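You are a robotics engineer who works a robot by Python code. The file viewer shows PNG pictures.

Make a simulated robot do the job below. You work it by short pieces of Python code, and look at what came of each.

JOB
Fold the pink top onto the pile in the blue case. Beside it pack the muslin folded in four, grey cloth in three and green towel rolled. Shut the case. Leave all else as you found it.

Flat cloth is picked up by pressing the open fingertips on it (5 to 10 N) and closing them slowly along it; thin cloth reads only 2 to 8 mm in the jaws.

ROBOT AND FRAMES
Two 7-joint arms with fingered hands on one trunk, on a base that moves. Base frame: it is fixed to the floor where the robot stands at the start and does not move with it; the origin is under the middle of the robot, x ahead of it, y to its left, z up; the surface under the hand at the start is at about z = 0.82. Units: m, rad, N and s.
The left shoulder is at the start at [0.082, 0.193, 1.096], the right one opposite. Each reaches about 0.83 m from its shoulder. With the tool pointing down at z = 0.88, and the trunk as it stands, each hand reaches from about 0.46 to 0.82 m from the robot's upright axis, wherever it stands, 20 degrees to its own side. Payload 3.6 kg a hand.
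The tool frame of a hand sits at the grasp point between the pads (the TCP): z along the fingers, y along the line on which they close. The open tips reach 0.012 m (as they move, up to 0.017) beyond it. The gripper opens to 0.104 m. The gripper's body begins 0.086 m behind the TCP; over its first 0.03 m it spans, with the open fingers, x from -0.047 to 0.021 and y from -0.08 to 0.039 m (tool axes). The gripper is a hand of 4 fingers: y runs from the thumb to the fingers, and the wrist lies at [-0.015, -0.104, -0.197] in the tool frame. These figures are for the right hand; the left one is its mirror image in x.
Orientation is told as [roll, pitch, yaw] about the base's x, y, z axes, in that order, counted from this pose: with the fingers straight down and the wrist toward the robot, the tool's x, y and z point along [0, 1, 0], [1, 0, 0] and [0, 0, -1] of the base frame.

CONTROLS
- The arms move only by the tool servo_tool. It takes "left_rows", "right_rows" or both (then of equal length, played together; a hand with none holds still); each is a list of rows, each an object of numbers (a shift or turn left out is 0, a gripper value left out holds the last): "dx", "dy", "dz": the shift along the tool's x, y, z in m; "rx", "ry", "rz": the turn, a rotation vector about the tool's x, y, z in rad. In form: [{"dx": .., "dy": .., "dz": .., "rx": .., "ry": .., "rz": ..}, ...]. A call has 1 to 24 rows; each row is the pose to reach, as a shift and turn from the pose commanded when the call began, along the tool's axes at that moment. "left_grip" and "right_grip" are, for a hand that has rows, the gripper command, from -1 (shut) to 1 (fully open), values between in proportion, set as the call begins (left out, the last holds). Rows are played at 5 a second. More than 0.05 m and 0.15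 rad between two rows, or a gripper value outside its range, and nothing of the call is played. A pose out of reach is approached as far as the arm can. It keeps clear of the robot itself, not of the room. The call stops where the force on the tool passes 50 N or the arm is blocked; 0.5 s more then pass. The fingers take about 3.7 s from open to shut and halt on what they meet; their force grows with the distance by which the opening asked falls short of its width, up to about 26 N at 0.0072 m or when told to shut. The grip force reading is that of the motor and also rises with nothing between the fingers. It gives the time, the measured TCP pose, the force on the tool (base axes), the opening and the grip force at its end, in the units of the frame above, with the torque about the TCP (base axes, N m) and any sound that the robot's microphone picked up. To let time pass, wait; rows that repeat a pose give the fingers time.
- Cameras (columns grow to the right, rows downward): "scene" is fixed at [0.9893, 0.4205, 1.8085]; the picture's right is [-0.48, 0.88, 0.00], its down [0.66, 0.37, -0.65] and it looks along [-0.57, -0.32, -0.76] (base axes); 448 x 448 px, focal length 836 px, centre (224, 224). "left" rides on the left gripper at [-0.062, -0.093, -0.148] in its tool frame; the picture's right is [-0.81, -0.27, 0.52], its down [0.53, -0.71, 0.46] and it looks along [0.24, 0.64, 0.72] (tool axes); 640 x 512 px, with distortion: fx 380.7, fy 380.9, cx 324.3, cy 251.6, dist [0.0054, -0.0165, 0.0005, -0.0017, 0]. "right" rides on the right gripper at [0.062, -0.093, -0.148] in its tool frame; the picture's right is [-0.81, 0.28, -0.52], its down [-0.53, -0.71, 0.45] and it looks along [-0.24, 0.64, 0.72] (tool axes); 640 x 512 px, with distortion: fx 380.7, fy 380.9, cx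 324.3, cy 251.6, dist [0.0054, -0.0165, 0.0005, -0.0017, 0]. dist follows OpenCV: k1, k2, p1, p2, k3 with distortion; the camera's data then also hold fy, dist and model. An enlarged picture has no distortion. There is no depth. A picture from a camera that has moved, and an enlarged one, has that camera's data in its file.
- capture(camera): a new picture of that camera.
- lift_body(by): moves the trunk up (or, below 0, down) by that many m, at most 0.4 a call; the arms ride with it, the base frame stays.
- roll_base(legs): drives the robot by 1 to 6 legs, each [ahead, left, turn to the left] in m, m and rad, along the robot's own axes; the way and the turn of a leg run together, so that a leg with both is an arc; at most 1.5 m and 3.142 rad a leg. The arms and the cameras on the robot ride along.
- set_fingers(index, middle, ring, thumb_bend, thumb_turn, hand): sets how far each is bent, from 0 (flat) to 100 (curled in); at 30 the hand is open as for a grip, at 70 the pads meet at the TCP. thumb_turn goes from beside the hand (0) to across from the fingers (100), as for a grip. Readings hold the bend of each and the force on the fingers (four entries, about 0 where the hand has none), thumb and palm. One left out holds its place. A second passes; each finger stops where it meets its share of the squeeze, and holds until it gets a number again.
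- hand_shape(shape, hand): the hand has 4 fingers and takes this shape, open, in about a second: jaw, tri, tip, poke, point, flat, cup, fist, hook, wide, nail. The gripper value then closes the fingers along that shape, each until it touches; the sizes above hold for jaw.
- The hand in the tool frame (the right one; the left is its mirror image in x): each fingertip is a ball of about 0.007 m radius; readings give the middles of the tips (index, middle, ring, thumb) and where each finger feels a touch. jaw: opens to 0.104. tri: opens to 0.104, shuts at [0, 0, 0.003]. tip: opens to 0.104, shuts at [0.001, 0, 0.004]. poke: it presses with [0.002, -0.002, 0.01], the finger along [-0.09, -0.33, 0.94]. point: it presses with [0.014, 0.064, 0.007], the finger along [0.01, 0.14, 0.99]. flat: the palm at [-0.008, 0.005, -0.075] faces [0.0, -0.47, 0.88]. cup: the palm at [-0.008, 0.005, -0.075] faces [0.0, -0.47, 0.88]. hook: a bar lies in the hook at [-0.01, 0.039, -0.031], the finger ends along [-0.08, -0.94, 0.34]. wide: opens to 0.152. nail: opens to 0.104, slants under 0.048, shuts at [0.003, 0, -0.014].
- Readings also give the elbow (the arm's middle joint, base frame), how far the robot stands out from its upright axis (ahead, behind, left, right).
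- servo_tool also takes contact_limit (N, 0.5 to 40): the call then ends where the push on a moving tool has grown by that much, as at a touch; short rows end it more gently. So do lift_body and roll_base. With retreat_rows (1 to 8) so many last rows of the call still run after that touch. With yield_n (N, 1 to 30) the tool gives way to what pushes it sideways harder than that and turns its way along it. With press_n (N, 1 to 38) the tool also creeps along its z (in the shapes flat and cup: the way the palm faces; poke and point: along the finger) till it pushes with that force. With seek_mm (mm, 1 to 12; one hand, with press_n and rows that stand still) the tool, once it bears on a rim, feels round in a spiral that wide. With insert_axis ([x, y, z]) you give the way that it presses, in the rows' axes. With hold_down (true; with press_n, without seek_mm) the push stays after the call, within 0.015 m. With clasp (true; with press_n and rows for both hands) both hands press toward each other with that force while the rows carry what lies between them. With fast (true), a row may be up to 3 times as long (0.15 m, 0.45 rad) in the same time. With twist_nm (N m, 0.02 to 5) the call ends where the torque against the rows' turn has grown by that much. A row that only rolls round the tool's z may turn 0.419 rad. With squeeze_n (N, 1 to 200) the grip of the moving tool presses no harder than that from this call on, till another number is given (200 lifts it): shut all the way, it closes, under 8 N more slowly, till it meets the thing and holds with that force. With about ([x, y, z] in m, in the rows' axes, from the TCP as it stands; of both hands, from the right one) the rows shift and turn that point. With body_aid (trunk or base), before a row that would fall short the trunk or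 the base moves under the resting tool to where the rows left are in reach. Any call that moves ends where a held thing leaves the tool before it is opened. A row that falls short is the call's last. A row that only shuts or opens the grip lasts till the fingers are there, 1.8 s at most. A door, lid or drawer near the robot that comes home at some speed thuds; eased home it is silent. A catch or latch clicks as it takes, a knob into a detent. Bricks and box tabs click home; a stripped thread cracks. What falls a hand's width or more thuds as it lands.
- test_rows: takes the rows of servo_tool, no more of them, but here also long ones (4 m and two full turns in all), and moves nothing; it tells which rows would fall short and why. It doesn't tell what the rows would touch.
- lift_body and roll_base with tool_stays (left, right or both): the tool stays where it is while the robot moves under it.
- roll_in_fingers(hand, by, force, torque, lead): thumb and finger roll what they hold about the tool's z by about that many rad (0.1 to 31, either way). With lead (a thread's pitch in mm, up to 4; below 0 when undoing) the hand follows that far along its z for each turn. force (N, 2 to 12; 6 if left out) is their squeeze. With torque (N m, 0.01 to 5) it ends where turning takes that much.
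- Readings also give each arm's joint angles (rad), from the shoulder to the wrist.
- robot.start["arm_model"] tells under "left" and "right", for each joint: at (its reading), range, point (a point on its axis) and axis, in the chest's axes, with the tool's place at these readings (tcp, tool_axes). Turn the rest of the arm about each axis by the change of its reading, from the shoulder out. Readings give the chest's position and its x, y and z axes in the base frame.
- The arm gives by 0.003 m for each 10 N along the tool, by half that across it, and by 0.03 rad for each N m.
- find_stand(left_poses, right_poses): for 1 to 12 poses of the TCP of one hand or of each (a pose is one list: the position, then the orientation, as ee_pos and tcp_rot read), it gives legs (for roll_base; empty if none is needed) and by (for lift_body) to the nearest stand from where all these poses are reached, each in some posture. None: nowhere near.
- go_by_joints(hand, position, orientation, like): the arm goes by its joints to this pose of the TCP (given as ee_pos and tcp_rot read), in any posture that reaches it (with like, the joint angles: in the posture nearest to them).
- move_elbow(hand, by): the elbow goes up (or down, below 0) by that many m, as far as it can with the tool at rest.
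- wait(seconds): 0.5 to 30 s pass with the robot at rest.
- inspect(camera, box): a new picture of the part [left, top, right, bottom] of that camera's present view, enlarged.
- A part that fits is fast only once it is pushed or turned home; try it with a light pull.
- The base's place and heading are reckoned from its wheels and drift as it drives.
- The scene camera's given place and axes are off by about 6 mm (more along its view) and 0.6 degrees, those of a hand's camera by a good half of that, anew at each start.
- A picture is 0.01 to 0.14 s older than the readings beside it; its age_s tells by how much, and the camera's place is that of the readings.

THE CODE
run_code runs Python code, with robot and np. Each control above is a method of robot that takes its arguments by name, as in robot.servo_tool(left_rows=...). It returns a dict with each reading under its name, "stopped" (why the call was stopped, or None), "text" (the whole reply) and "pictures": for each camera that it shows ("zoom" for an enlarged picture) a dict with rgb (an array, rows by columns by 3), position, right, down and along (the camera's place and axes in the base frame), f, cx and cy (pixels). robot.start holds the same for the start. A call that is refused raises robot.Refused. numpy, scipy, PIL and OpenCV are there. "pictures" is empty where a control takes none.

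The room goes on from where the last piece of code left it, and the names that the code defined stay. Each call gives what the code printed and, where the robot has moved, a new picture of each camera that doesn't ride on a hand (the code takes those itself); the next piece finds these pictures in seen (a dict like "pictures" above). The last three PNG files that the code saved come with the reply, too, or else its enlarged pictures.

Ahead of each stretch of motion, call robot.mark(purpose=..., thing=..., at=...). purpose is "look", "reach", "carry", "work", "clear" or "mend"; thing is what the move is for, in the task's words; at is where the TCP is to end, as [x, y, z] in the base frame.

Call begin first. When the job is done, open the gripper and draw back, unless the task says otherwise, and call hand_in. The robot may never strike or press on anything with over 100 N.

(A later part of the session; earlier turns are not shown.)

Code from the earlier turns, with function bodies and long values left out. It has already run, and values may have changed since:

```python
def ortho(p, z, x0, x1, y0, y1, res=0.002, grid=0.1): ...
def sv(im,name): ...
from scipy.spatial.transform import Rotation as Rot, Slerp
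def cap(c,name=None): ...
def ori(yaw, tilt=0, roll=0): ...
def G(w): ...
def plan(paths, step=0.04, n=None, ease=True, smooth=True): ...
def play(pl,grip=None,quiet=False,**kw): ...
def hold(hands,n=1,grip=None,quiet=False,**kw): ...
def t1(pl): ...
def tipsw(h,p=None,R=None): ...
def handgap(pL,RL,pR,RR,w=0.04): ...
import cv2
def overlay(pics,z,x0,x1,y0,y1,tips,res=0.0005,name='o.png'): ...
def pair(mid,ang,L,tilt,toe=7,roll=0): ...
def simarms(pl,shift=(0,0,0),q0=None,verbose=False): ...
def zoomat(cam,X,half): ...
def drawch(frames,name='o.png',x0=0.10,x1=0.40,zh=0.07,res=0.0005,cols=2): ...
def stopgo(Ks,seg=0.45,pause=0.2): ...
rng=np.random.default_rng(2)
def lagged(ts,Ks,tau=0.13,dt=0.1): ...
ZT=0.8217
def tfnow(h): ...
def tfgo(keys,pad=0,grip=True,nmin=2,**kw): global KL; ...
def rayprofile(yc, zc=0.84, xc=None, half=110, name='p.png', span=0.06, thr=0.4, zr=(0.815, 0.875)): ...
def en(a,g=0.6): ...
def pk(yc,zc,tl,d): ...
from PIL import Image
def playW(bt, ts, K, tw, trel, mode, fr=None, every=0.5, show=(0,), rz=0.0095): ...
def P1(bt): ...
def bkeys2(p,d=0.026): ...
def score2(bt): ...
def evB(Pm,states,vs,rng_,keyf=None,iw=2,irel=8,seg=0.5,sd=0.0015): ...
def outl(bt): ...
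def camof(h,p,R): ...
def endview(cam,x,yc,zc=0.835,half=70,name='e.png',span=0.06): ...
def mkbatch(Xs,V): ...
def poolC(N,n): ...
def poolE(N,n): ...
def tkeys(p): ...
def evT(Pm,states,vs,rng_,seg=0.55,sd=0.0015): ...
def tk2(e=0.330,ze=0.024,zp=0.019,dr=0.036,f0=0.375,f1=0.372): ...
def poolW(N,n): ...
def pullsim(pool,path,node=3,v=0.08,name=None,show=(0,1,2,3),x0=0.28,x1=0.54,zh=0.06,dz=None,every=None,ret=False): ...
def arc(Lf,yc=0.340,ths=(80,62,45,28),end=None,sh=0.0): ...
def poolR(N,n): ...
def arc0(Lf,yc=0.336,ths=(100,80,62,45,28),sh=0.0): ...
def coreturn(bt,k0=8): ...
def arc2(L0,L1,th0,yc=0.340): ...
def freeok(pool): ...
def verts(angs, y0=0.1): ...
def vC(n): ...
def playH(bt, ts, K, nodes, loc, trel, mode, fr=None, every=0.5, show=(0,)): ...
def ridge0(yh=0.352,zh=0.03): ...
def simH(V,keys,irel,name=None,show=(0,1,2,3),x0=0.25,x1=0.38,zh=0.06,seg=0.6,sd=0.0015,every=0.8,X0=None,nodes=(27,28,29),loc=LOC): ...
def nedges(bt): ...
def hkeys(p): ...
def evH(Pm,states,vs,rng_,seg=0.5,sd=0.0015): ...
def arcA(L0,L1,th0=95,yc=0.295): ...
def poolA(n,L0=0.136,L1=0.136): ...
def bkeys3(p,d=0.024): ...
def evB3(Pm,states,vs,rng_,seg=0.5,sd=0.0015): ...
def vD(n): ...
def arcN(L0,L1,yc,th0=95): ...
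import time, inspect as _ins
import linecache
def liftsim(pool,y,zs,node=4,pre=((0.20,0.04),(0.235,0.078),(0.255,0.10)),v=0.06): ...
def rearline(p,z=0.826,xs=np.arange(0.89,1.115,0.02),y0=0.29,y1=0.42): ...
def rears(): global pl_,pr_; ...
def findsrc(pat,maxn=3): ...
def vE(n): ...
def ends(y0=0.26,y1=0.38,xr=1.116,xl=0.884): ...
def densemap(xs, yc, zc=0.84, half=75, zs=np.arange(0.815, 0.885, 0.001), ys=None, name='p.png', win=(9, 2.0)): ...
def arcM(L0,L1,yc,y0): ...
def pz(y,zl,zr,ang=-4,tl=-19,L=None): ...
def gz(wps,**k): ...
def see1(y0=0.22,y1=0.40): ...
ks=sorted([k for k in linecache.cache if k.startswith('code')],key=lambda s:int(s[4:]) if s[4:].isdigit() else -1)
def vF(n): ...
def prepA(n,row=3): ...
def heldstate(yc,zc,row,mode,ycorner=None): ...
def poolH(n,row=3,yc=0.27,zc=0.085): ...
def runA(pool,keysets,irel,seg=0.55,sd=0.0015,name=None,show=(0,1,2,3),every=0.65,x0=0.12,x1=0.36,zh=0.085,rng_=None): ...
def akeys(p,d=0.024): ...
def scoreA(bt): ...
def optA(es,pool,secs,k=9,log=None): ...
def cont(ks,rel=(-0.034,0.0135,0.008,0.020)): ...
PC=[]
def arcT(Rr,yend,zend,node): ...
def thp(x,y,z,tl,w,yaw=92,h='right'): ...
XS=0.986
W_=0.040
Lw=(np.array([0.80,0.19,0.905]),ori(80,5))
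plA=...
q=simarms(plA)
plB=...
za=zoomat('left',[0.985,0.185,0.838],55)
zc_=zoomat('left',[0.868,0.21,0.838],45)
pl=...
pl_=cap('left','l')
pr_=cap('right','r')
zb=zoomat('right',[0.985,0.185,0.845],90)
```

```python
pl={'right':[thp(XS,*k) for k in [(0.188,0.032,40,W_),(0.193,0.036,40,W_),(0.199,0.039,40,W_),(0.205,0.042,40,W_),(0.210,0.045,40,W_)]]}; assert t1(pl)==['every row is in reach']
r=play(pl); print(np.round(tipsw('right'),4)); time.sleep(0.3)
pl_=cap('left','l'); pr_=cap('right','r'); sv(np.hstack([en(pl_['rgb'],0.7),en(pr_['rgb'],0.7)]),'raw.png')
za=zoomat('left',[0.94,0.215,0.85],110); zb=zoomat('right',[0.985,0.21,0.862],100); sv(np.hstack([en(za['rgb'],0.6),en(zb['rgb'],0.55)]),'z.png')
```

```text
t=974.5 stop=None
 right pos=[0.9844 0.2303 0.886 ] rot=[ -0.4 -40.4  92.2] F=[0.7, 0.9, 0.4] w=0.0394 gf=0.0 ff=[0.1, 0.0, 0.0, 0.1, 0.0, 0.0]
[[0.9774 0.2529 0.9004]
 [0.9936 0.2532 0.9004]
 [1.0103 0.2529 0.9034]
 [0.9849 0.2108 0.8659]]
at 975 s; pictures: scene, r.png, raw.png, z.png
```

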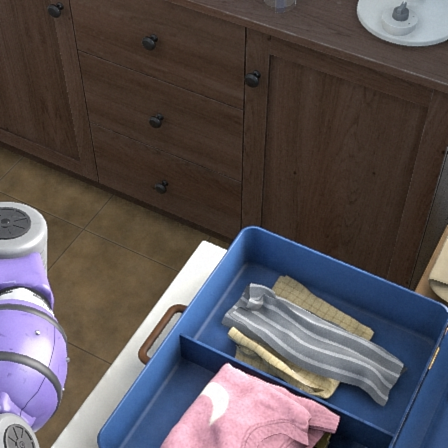

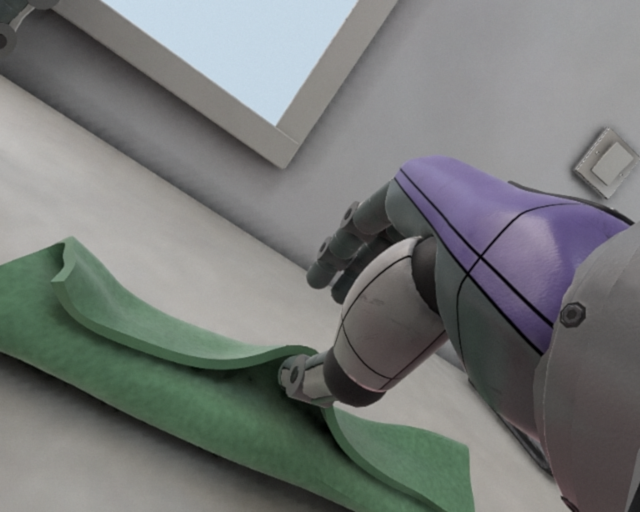

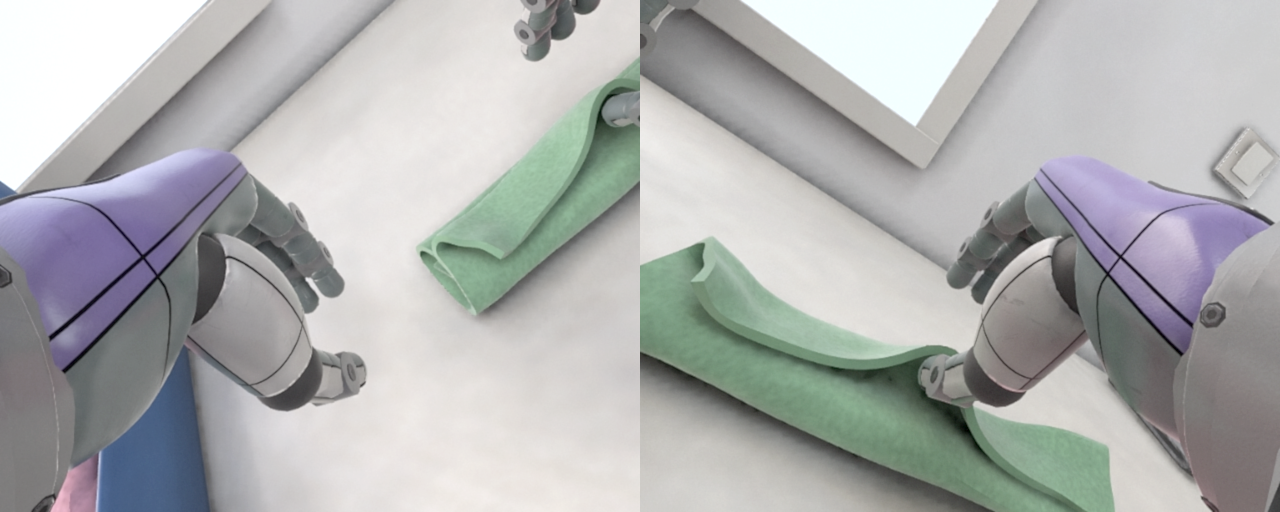

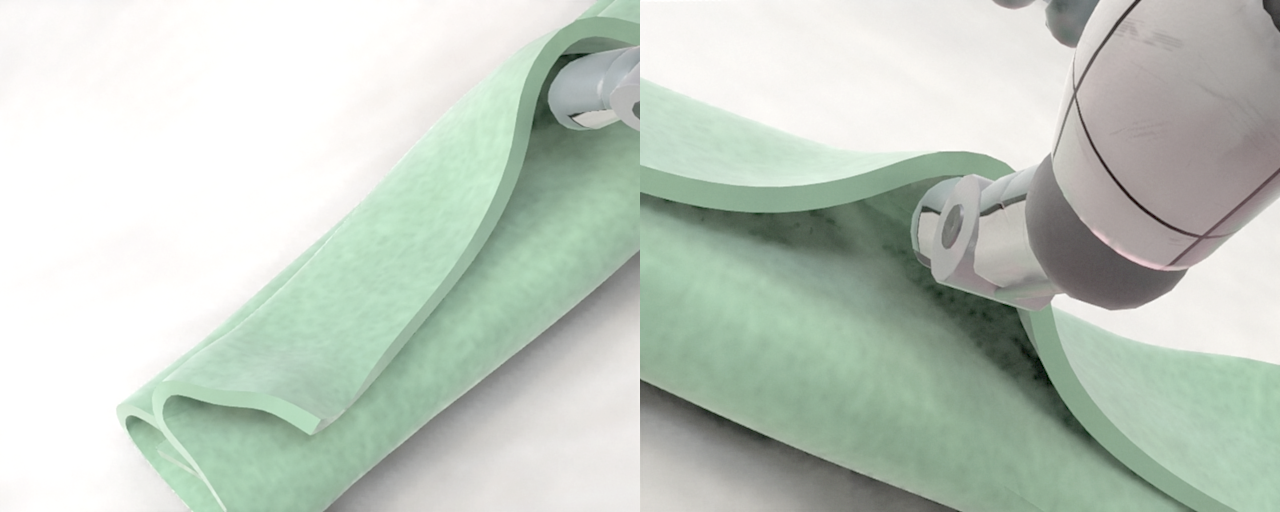

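```python
pl={'right':[thp(XS,*k) for k in [(0.216,0.046,39,W_),(0.223,0.046,37,W_),(0.230,0.045,35,W_),(0.237,0.044,33,W_),(0.244,0.043,31,W_)]]}; assert t1(pl)==['every row is in reach']
r=play(pl); print(np.round(tipsw('right'),4)); time.sleep(0.3)
pl_=cap('left','l'); pr_=cap('right','r'); sv(np.hstack([en(pl_['rgb'],0.7),en(pr_['rgb'],0.7)]),'raw.png')
za=zoomat('left',[0.94,0.23,0.85],120); zb=zoomat('right',[0.985,0.24,0.862],110); sv(np.hstack([en(za['rgb'],0.6),en(zb['rgb'],0.55)]),'z.png')
```

```text
t=975.9 stop=None
 right pos=[0.9853 0.2669 0.8818] rot=[  0.1 -31.1  92.1] F=[0.4, 0.8, 0.7] w=0.0394 gf=0.0 ff=[0.1, 0.1, 0.0, 0.0, 0.1, 0.1]
[[0.9782 0.2916 0.8924]
 [0.9944 0.2919 0.8923]
 [1.0111 0.2921 0.8953]
 [0.9858 0.2444 0.8651]]
at 977 s; pictures: scene, r.png, raw.png, z.png
```

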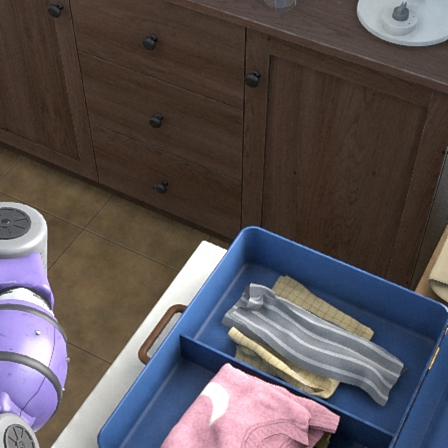

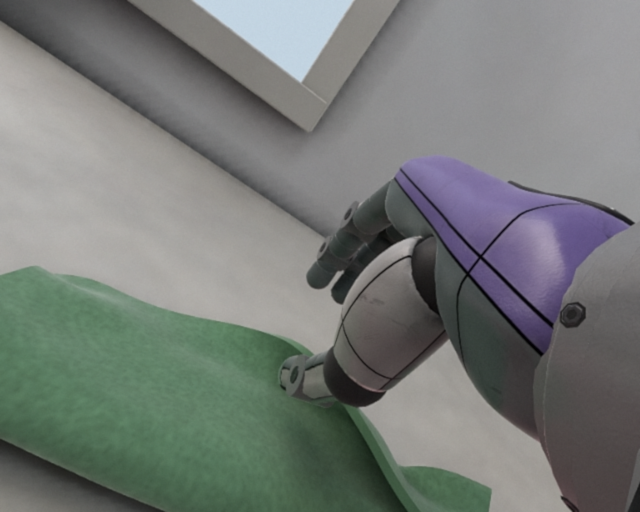

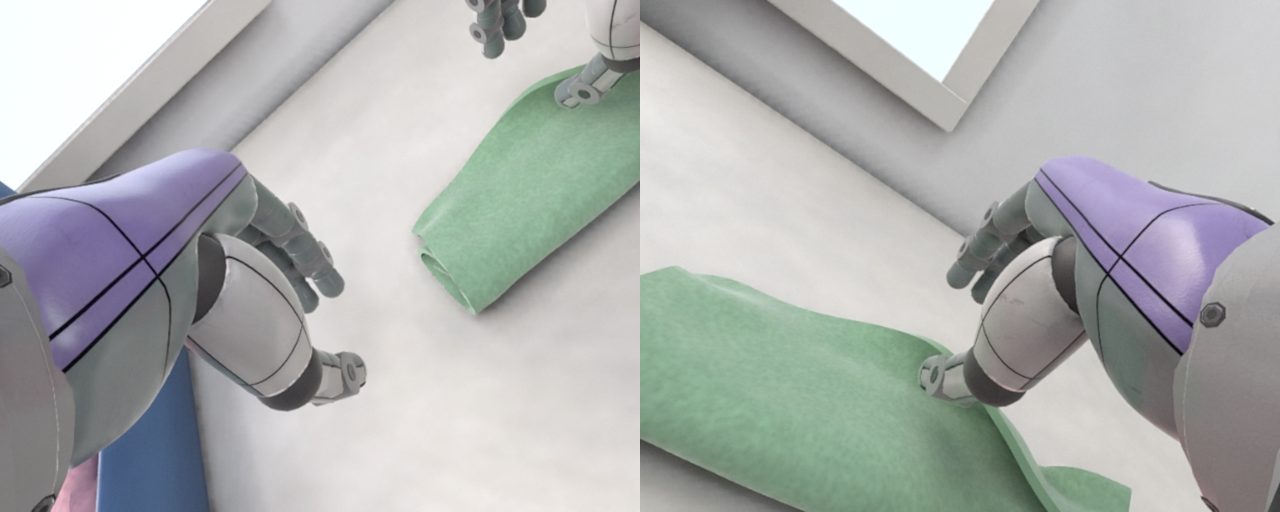

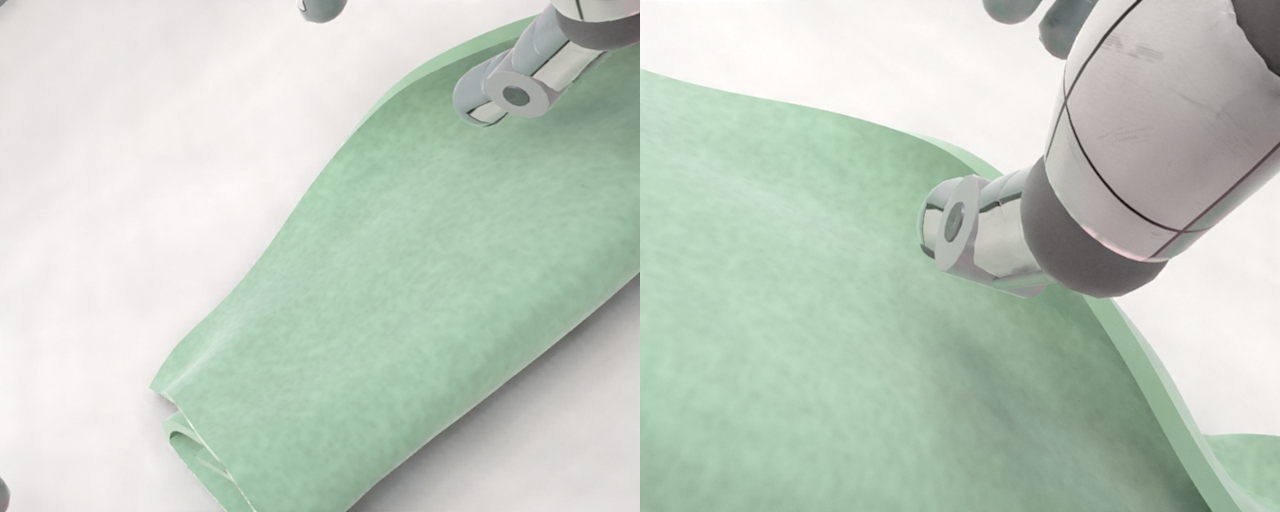

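```python
pl=plan({'right':[thp(1.010,0.248,0.042,29,W_),thp(1.04,0.252,0.041,26,W_,94),thp(1.065,0.258,0.040,24,W_,96)]},step=0.008); assert t1(pl)==['every row is in reach']
r=play(pl); print(np.round(tipsw('right'),4)); time.sleep(0.5)
pl_=cap('left','l'); pr_=cap('right','r'); sv(np.hstack([en(pl_['rgb'],0.7),en(pr_['rgb'],0.7)]),'raw.png')
```

```text
t=979.1 stop=None
 right pos=[1.0628 0.2826 0.8747] rot=[  0.  -23.8  96. ] F=[0.2, 0.9, 0.9] w=0.0394 gf=0.0 ff=[0.1, 0.0, 0.0, 0.1, 0.1, 0.0]
[[1.0539 0.3079 0.882 ]
 [1.0701 0.3092 0.882 ]
 [1.0867 0.3109 0.885 ]
 [1.065  0.2583 0.861 ]]
at 979 s; pictures: scene, l.png, r.png, raw.png
```

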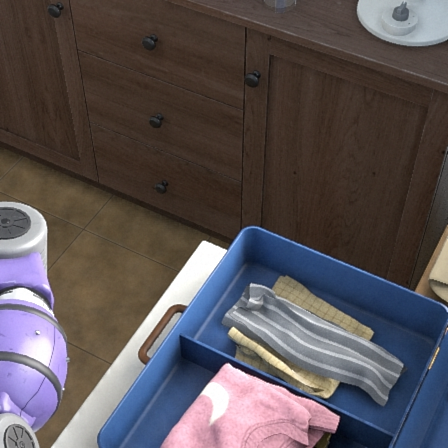

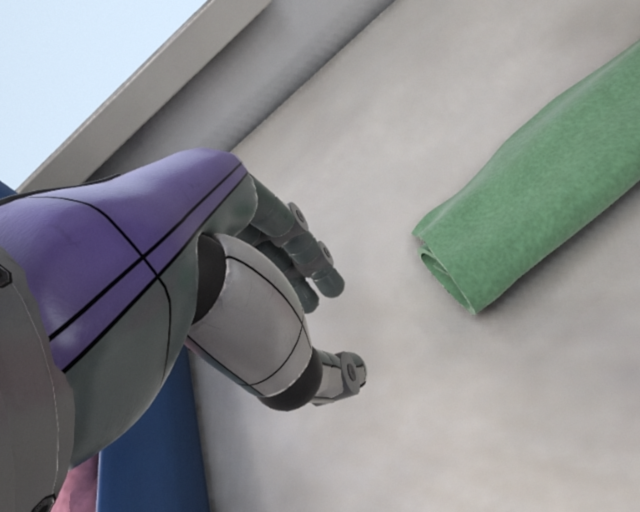

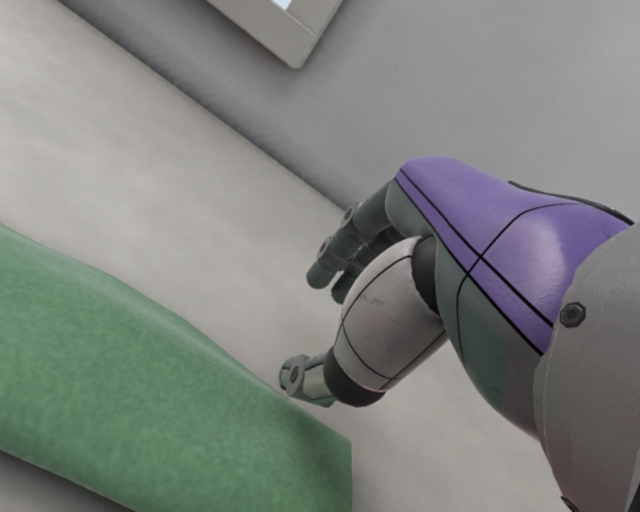

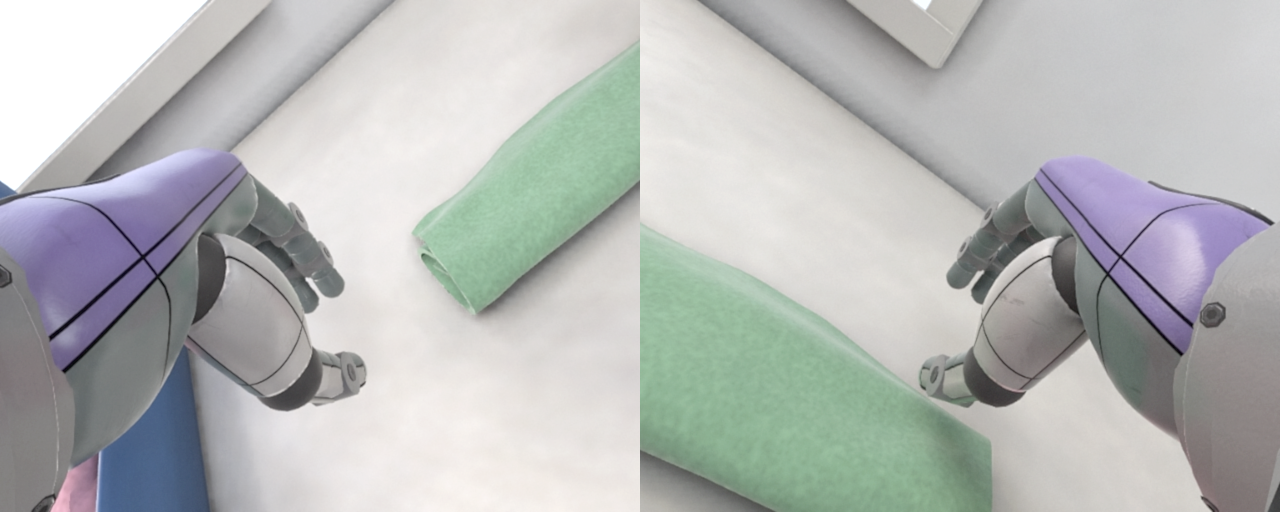

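```python
zc_=zoomat('left',[0.868,0.222,0.838],50); sv(en(zc_['rgb'],0.6),'e.png')
robot.mark(purpose='reach',thing='green towel',at=[0.906,0.225,0.885])
XR=0.988; ANG=2.5; LH=LR=0.168; TOE=9
A1=pair([XR,0.238,0.895],ANG,LH,-8,TOE)
pl=plan({'left':[A1[0]],'right':[A1[1]]},step=0.016); print(len(pl['left']),t1(pl),min(handgap(*a,*b,w=0.08) for a,b in zip(pl['left'],pl['right'])))
r=play(pl,grip={'left':G(0.076),'right':G(0.076)}); time.sleep(0.5)
pl_=cap('left','l'); pr_=cap('right','r'); sv(np.hstack([en(pl_['rgb'],0.7),en(pr_['rgb'],0.7)]),'raw.png')
overlay([pl_,pr_],0.838,XR-0.16,XR+0.16,0.15,0.31,[],res=0.0005,name='o.png')
pts=rayprofile(0.228,0.84,0.99,half=130,span=0.06,name='p.png',thr=0.45); im=np.array(Image.open('p.png')); e=en(zc_['rgb'],0.6); sv(np.hstack([im[:,:640],cv2.resize(e,(450,360))]),'p.png')
```

```text
13 ['every row is in reach'] 0.032
t=982.1 stop=None
 left pos=[0.904  0.2336 0.8942] rot=[-0.8  8.  83.3] F=[-0.7, 0.1, 0.2] w=0.0770 gf=0.0 ff=[0.0, 0.0, 0.1, 0.0, 0.0, 0.1]
 right pos=[1.0715 0.2422 0.8958] rot=[  1.6   7.7 102. ] F=[0.5, 0.5, 0.3] w=0.0748 gf=0.1 ff=[0.1, 0.0, 0.0, 0.1, 0.0, 0.1]
at 982 s; pictures: scene, raw.png, o.png, p.png
```

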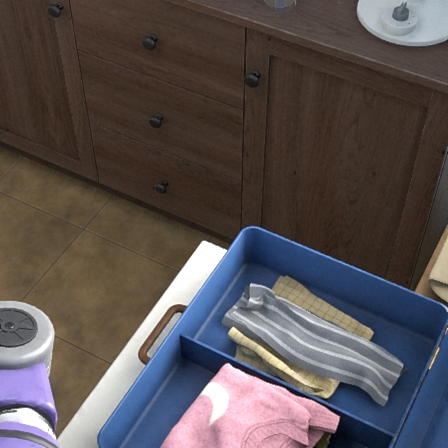

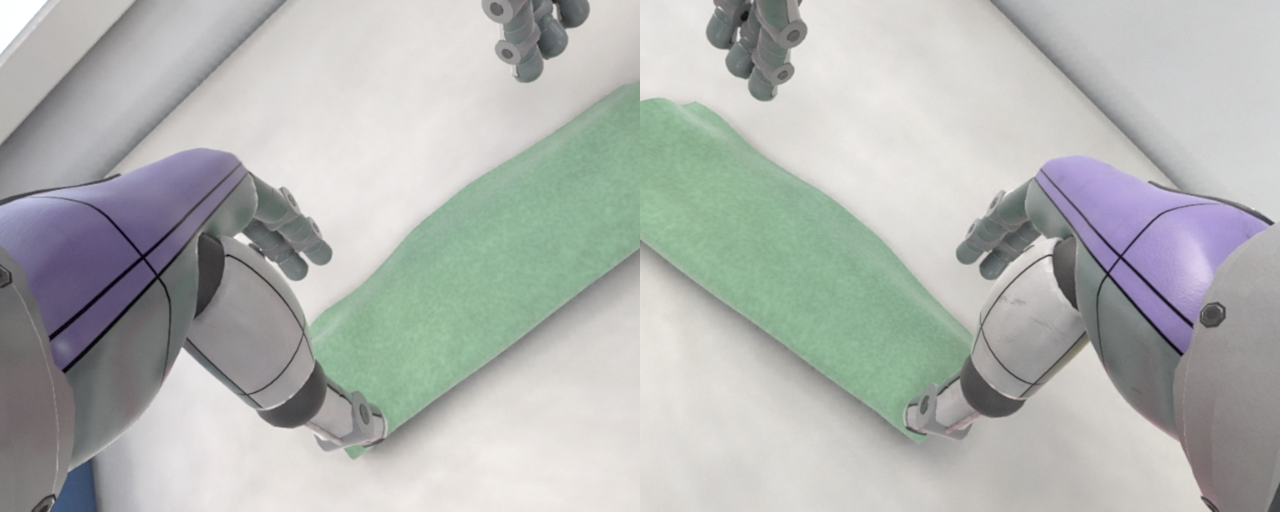

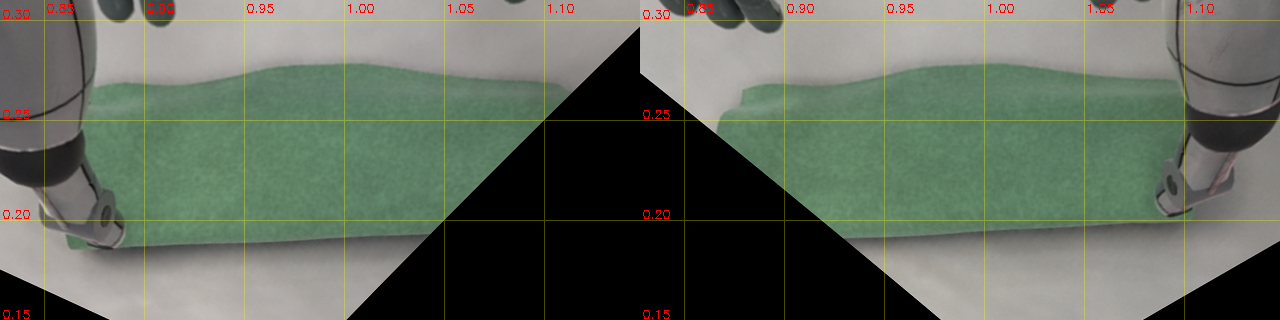

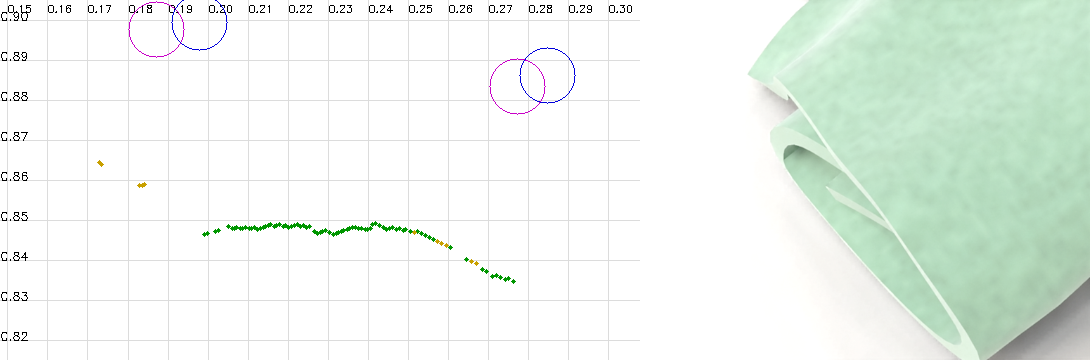

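```python
bt=pullsim(PC,arcT(0.080,0.29,0.035,2),node=2,v=0.08); tn=bt.turns(); PR=[]
for b in range(bt.n):
    if tn[b]>1.45:
        X_=bt.X(b); X_[:,0]+=0.192+0.00275-X_[:,0].min(); PR.append(((X_,None,None),PC[b][1]))
print(len(PR),np.percentile([p[0][0][0,0] for p in PR],[10,50,90]).round(3),np.percentile([p[0][0][12:,0].max()+0.003 for p in PR],[10,50,90]).round(3))
def runG(pool,keysets,seg=0.6,sd=0.0015,name=None,show=(0,1,2,3),every=0.7,x0=0.15,x1=0.33,zh=0.075,tw=99,trel=99,mode=None,rz=0.0095):
    nz=[rng.normal(0,sd,2)[[0,1,0,1]]*[1.5,0.3,1.5,0.3] for _ in pool]; Ks=[np.vstack([np.array(k)+z,np.array(k[-1:]*2)+z]) for k in keysets for z in nz]
    m=len(keysets); bt=mkbatch([p[0][0] for p in pool]*m,[p[1] for p in pool]*m); ts,KK=stopgo(np.array(Ks),seg,0.1); fr={} if name else None
    playW(bt,*lagged(ts,KK,0.08),tw*(seg+0.1)-0.02,trel*(seg+0.1)+0.05,[0]*bt.n if mode is None else mode*m,fr,every,show,rz)
    if name: drawch([fr[b][i] for i in range(len(fr[show[0]])) for b in show],name,x0=x0,x1=x1,zh=zh,cols=len(show),res=0.0007)
    return bt
def hug(fy,fz,tz,d,zc,tl):
    yc=0.222
    return [(0.180,0.045,fy,0.045+fz-tz),(0.180,tz,fy,fz),pk(yc,(tz+fz)/2,0,0.062),pk(yc,zc,tl,d),pk(yc,0.045,tl,d),pk(yc,zc+0.004,tl,d),pk(yc,zc+0.004,tl,0.075),pk(yc,0.07,tl,0.075)]
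sets=[hug(0.266,0.012,0.0085,0.045,0.011,0),hug(0.266,0.012,0.0085,0.028,0.010,0),hug(0.266,0.016,0.014,0.042,0.018,0)]
bt=runG(PR[:2],sets,name='a.png',show=(0,1,2,3,4,5))
```

```text
47 [0.267 0.268 0.282] [0.266 0.267 0.274]
at 982 s; pictures: a.png
```

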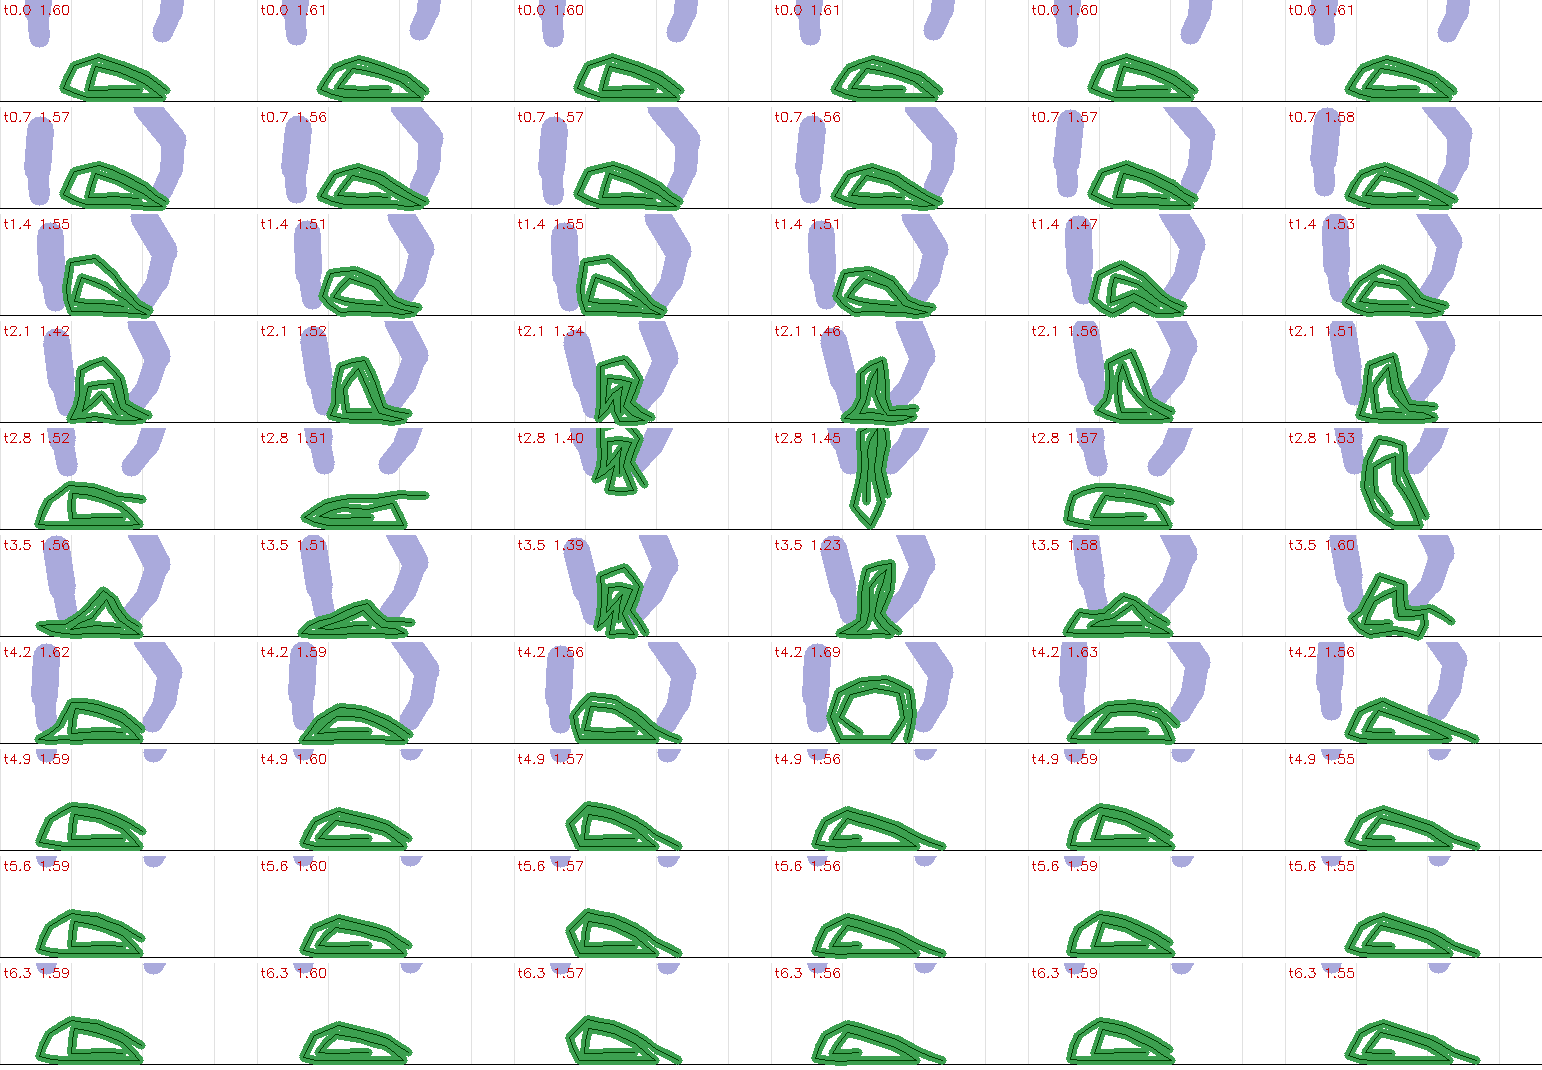

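```python
zs_=zoomat('scene',[0.39,0.225,0.85],125)
sv(np.hstack([en(ortho(zs_,z,0.25,0.55,0.04,0.42,0.0005,0.05),0.8) for z in (0.835,0.85)]),'o.png'); sv(en(zs_['rgb'],0.8),'z.png')
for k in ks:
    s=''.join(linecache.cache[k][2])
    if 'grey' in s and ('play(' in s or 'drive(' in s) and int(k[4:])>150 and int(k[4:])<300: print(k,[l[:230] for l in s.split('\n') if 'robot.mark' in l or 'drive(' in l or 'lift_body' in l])
```

```text
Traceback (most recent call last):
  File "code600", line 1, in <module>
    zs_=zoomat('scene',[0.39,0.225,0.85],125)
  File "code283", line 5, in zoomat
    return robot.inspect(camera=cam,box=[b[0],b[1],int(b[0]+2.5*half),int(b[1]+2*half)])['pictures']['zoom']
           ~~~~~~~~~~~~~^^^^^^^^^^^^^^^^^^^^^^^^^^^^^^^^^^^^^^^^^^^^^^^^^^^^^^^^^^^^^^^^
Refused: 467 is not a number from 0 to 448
at 982 s; pictures: none, as the robot has not moved
```

```python
zs_=robot.inspect(camera='scene',box=[168,215,448,448])['pictures']['zoom']
sv(np.hstack([en(ortho(zs_,z,0.25,0.55,0.04,0.42,0.0005,0.05),0.8) for z in (0.835,0.85)]),'o.png'); sv(en(zs_['rgb'],0.8),'z.png')
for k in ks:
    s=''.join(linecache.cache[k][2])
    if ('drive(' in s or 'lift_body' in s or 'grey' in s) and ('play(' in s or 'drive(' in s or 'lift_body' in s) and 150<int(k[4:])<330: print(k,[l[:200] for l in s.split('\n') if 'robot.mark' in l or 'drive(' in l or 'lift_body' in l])
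```

```text
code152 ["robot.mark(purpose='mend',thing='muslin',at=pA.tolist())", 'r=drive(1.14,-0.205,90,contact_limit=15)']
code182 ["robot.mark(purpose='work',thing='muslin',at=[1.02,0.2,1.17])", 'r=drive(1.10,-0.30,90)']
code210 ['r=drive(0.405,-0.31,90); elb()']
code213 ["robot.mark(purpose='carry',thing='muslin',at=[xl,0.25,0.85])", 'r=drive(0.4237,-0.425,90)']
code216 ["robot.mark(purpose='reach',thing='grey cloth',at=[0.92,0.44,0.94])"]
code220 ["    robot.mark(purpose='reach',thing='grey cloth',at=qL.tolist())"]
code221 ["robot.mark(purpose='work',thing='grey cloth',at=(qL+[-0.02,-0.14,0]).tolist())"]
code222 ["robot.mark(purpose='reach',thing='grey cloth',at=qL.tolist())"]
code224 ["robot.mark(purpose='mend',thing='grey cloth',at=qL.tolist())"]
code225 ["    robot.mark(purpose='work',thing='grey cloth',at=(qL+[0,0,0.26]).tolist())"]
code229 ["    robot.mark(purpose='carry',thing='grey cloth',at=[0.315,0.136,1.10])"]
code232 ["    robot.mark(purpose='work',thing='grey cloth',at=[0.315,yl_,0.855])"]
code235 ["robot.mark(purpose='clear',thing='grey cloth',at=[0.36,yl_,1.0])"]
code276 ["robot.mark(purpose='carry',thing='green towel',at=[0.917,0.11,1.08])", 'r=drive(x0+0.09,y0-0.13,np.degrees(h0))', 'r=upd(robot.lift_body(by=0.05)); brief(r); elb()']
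at 982 s; pictures: o.png, z.png
```

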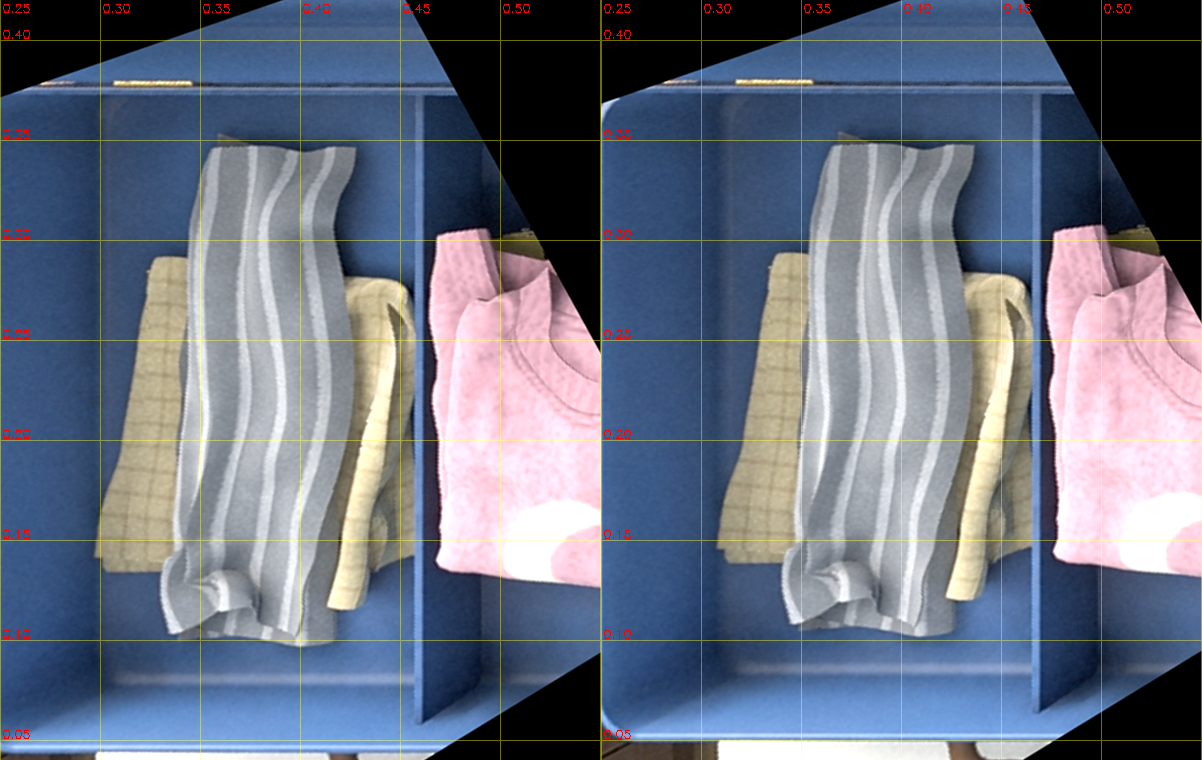

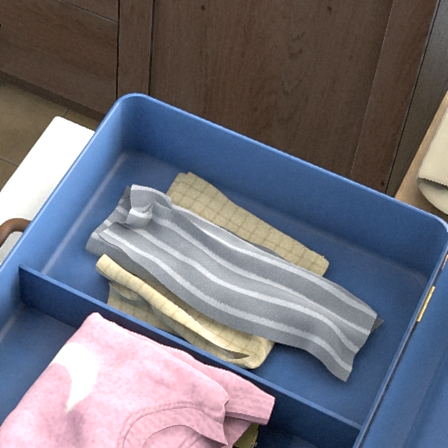

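```python
XR=0.987; LH=LR=0.163; ANG=2.2; TOE=9
KL=tuple((tfnow('left')+tfnow('right'))/2); print(np.round(KL,4))
robot.mark(purpose='reach',thing='green towel',at=[0.906,0.218,0.836])
r=tfgo([(0.180,0.050,0.270,0.045),(0.1775,0.026,0.2675,0.025),(0.176,0.0105,0.266,0.0112)],grip=False,pad=0); print(np.round(tipsw('left'),4),np.round(tipsw('right'),4))
time.sleep(0.3)
pl_=cap('left','l'); pr_=cap('right','r'); sv(np.hstack([en(pl_['rgb'],0.7),en(pr_['rgb'],0.7)]),'raw.png')
overlay([pl_,pr_],0.838,XR-0.16,XR+0.16,0.15,0.31,[tipsw('left'),tipsw('right')],res=0.0005,name='o.png')
```

```text
[0.1925 0.0768 0.281  0.0631]
t=984.1 stop=None
  left [0.1719 0.0113 0.2631 0.0115] tilt 1 F [-0.1, 0.3, 0.3] w 0.0770 gf 0.0
  right [0.1793 0.011  0.2676 0.0112] tilt 1 F [0.3, 0.3, 0.7] w 0.0748 gf 0.1
[[0.9163 0.2626 0.8332]
 [0.9004 0.2648 0.8329]
 [0.8848 0.2663 0.8378]
 [0.9007 0.1719 0.833 ]] [[1.0545 0.2667 0.8331]
 [1.0722 0.2705 0.8322]
 [1.0871 0.2733 0.8362]
 [1.0784 0.1793 0.8327]]
at 984 s; pictures: scene, r.png, raw.png, o.png
```

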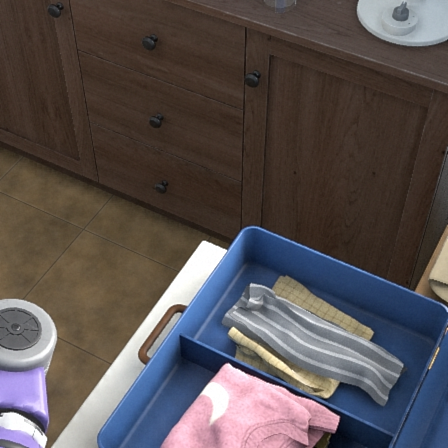

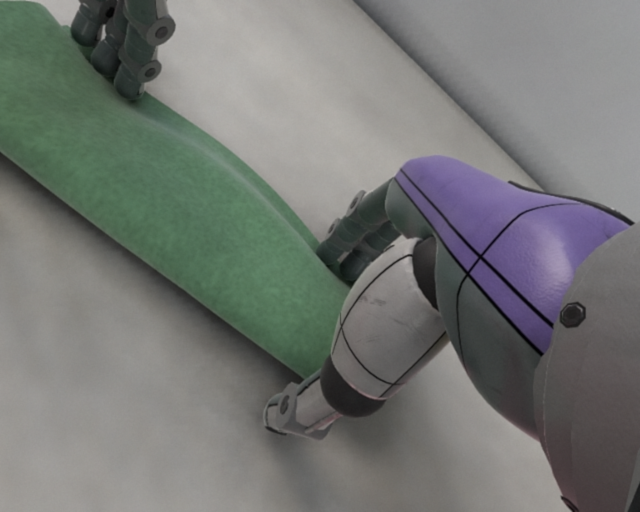

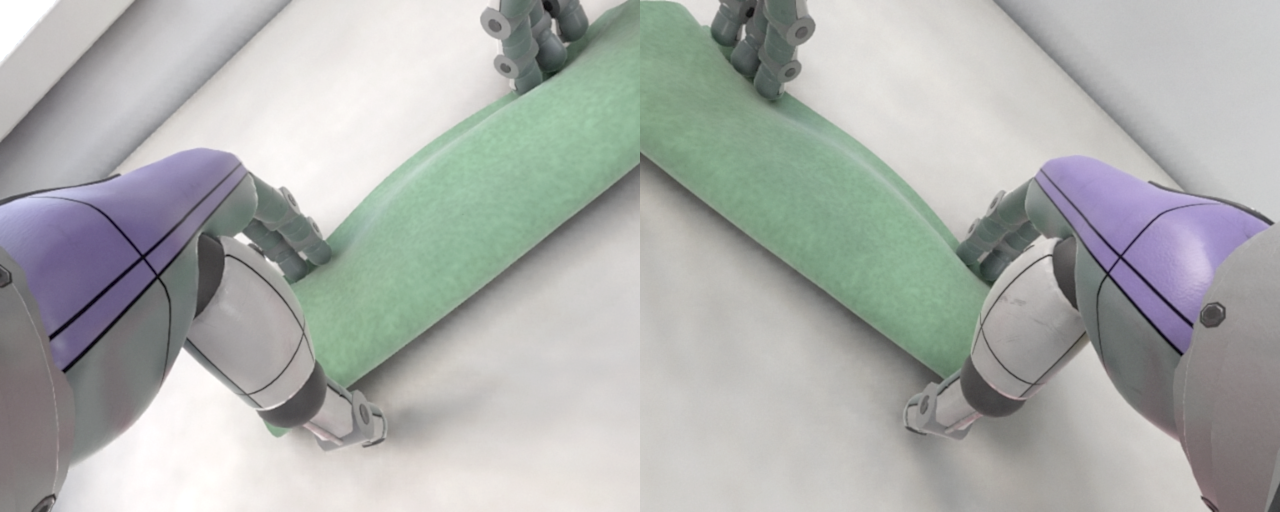

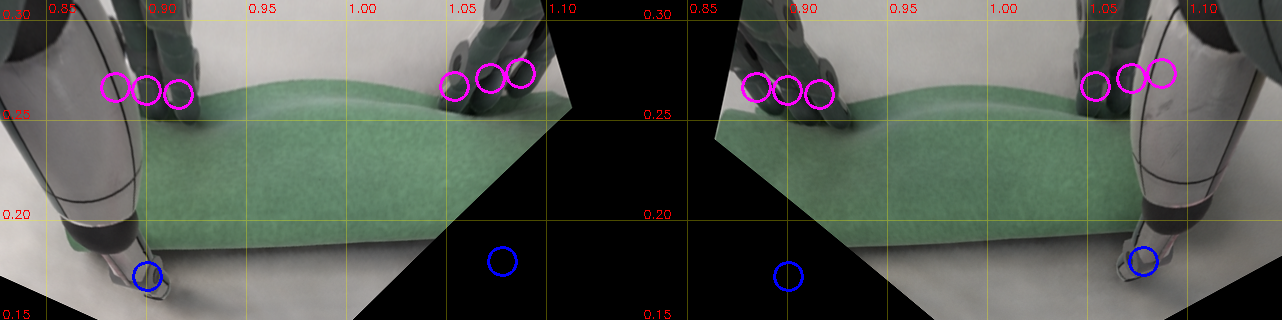

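```python
robot.mark(purpose='carry',thing='green towel',at=[0.42,0.135,0.862])
r=hold(['left','right'],n=14,grip=-1,squeeze_n=14); print(np.round(tipsw('left'),4),np.round(tipsw('right'),4))
time.sleep(0.3)
pl_=cap('left','l'); pr_=cap('right','r'); sv(np.hstack([en(pl_['rgb'],0.7),en(pr_['rgb'],0.7)]),'raw.png')
pts=rayprofile(0.218,0.845,0.987,half=130,span=0.06,name='p.png',thr=0.45)
```

```text
t=990.0 stop=None
 left pos=[0.9077 0.218  0.8386] rot=[-0.2 -1.1 83.1] F=[4.1, 1.3, 3.4] w=0.0000 gf=14.5 ff=[0.0, 0.0, 0.1, 0.0, 0.0, 0.0]
 right pos=[1.0676 0.2234 0.8365] rot=[ -0.2  -0.8 101.1] F=[-3.4, 0.3, 2.0] w=0.0026 gf=14.3 ff=[0.0, 0.0, 0.0, 0.1, 0.0, 0.0]
[[0.9115 0.222  0.8343]
 [0.8967 0.2219 0.8339]
 [0.8805 0.2225 0.8378]
 [0.9056 0.1975 0.8336]] [[1.0609 0.2297 0.8316]
 [1.0786 0.232  0.8317]
 [1.0949 0.2297 0.8361]
 [1.0716 0.2031 0.8321]]
at 990 s; pictures: scene, r.png, raw.png, p.png
```

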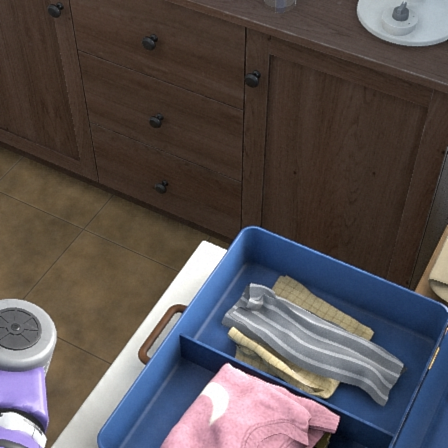

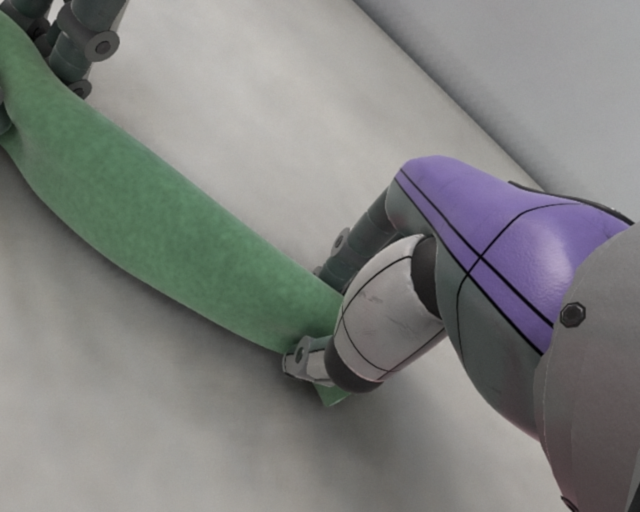

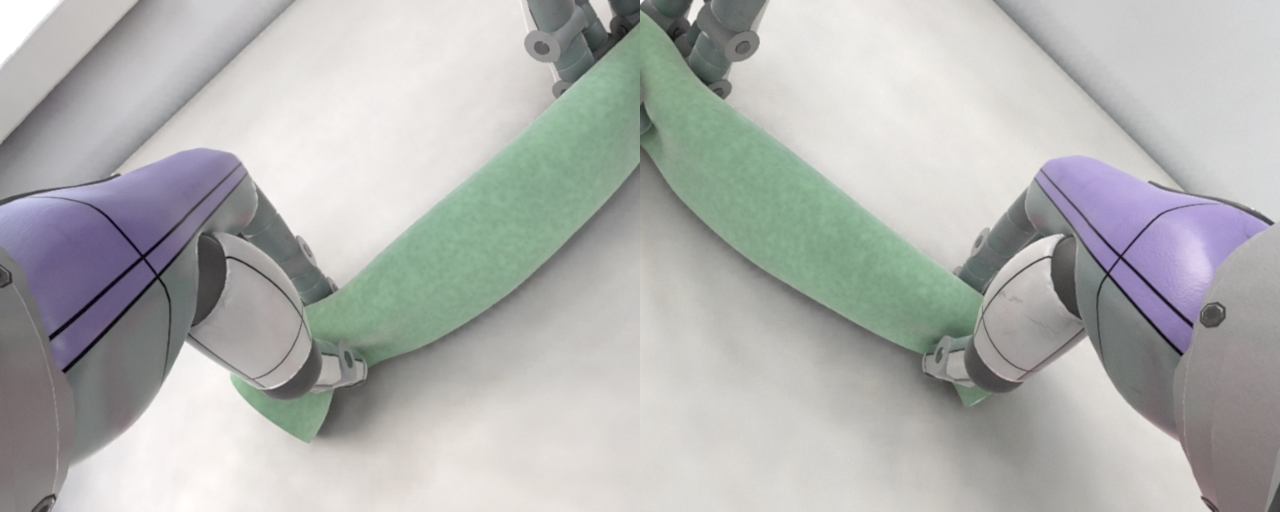

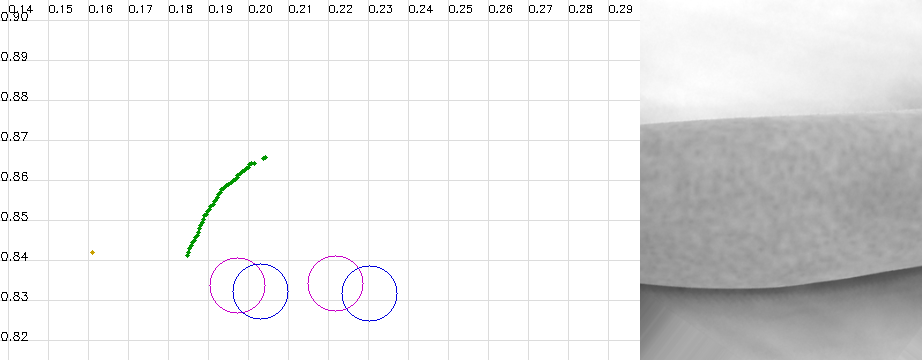

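```python
LH=LR=0.1575; TOE=9.5
A1=pair([XR+0.0005,0.2208,0.850],ANG,LH,1,TOE); A2=pair([XR+0.0005,0.2208,0.872],ANG,LH,1,TOE); print(handgap(*A2[0],*A2[1],w=0.01))
pl=plan({'left':[A1[0],A2[0]],'right':[A1[1],A2[1]]},step=0.008); assert t1(pl)==['every row is in reach']
r=play(pl); print(np.round(tipsw('left'),4),np.round(tipsw('right'),4))
time.sleep(0.5)
pl_=cap('left','l'); pr_=cap('right','r'); sv(np.hstack([en(pl_['rgb'],0.7),en(pr_['rgb'],0.7)]),'raw.png')
pts=rayprofile(0.215,0.875,0.987,half=130,span=0.06,name='p.png',thr=0.45)
```

```text
0.023
t=991.7 stop=None
 left pos=[0.9075 0.2181 0.8696] rot=[ 0.4 -1.  82.9] F=[2.0, 0.4, -0.2] w=0.0000 gf=14.7 ff=[0.1, 0.1, 0.0, 0.0, 0.0, 0.1]
 right pos=[1.0665 0.2241 0.8711] rot=[  0.   -1.2 101.6] F=[-2.1, 0.6, 0.2] w=0.0026 gf=13.8 ff=[0.0, 0.1, 0.0, 0.0, 0.0, 0.0]
[[0.9113 0.222  0.8653]
 [0.8965 0.2221 0.865 ]
 [0.8804 0.2227 0.8691]
 [0.9053 0.1976 0.8646]] [[1.0597 0.2304 0.8663]
 [1.0774 0.2329 0.8663]
 [1.0937 0.2306 0.8706]
 [1.0707 0.2038 0.8666]]
at 992 s; pictures: scene, r.png, raw.png, p.png
```

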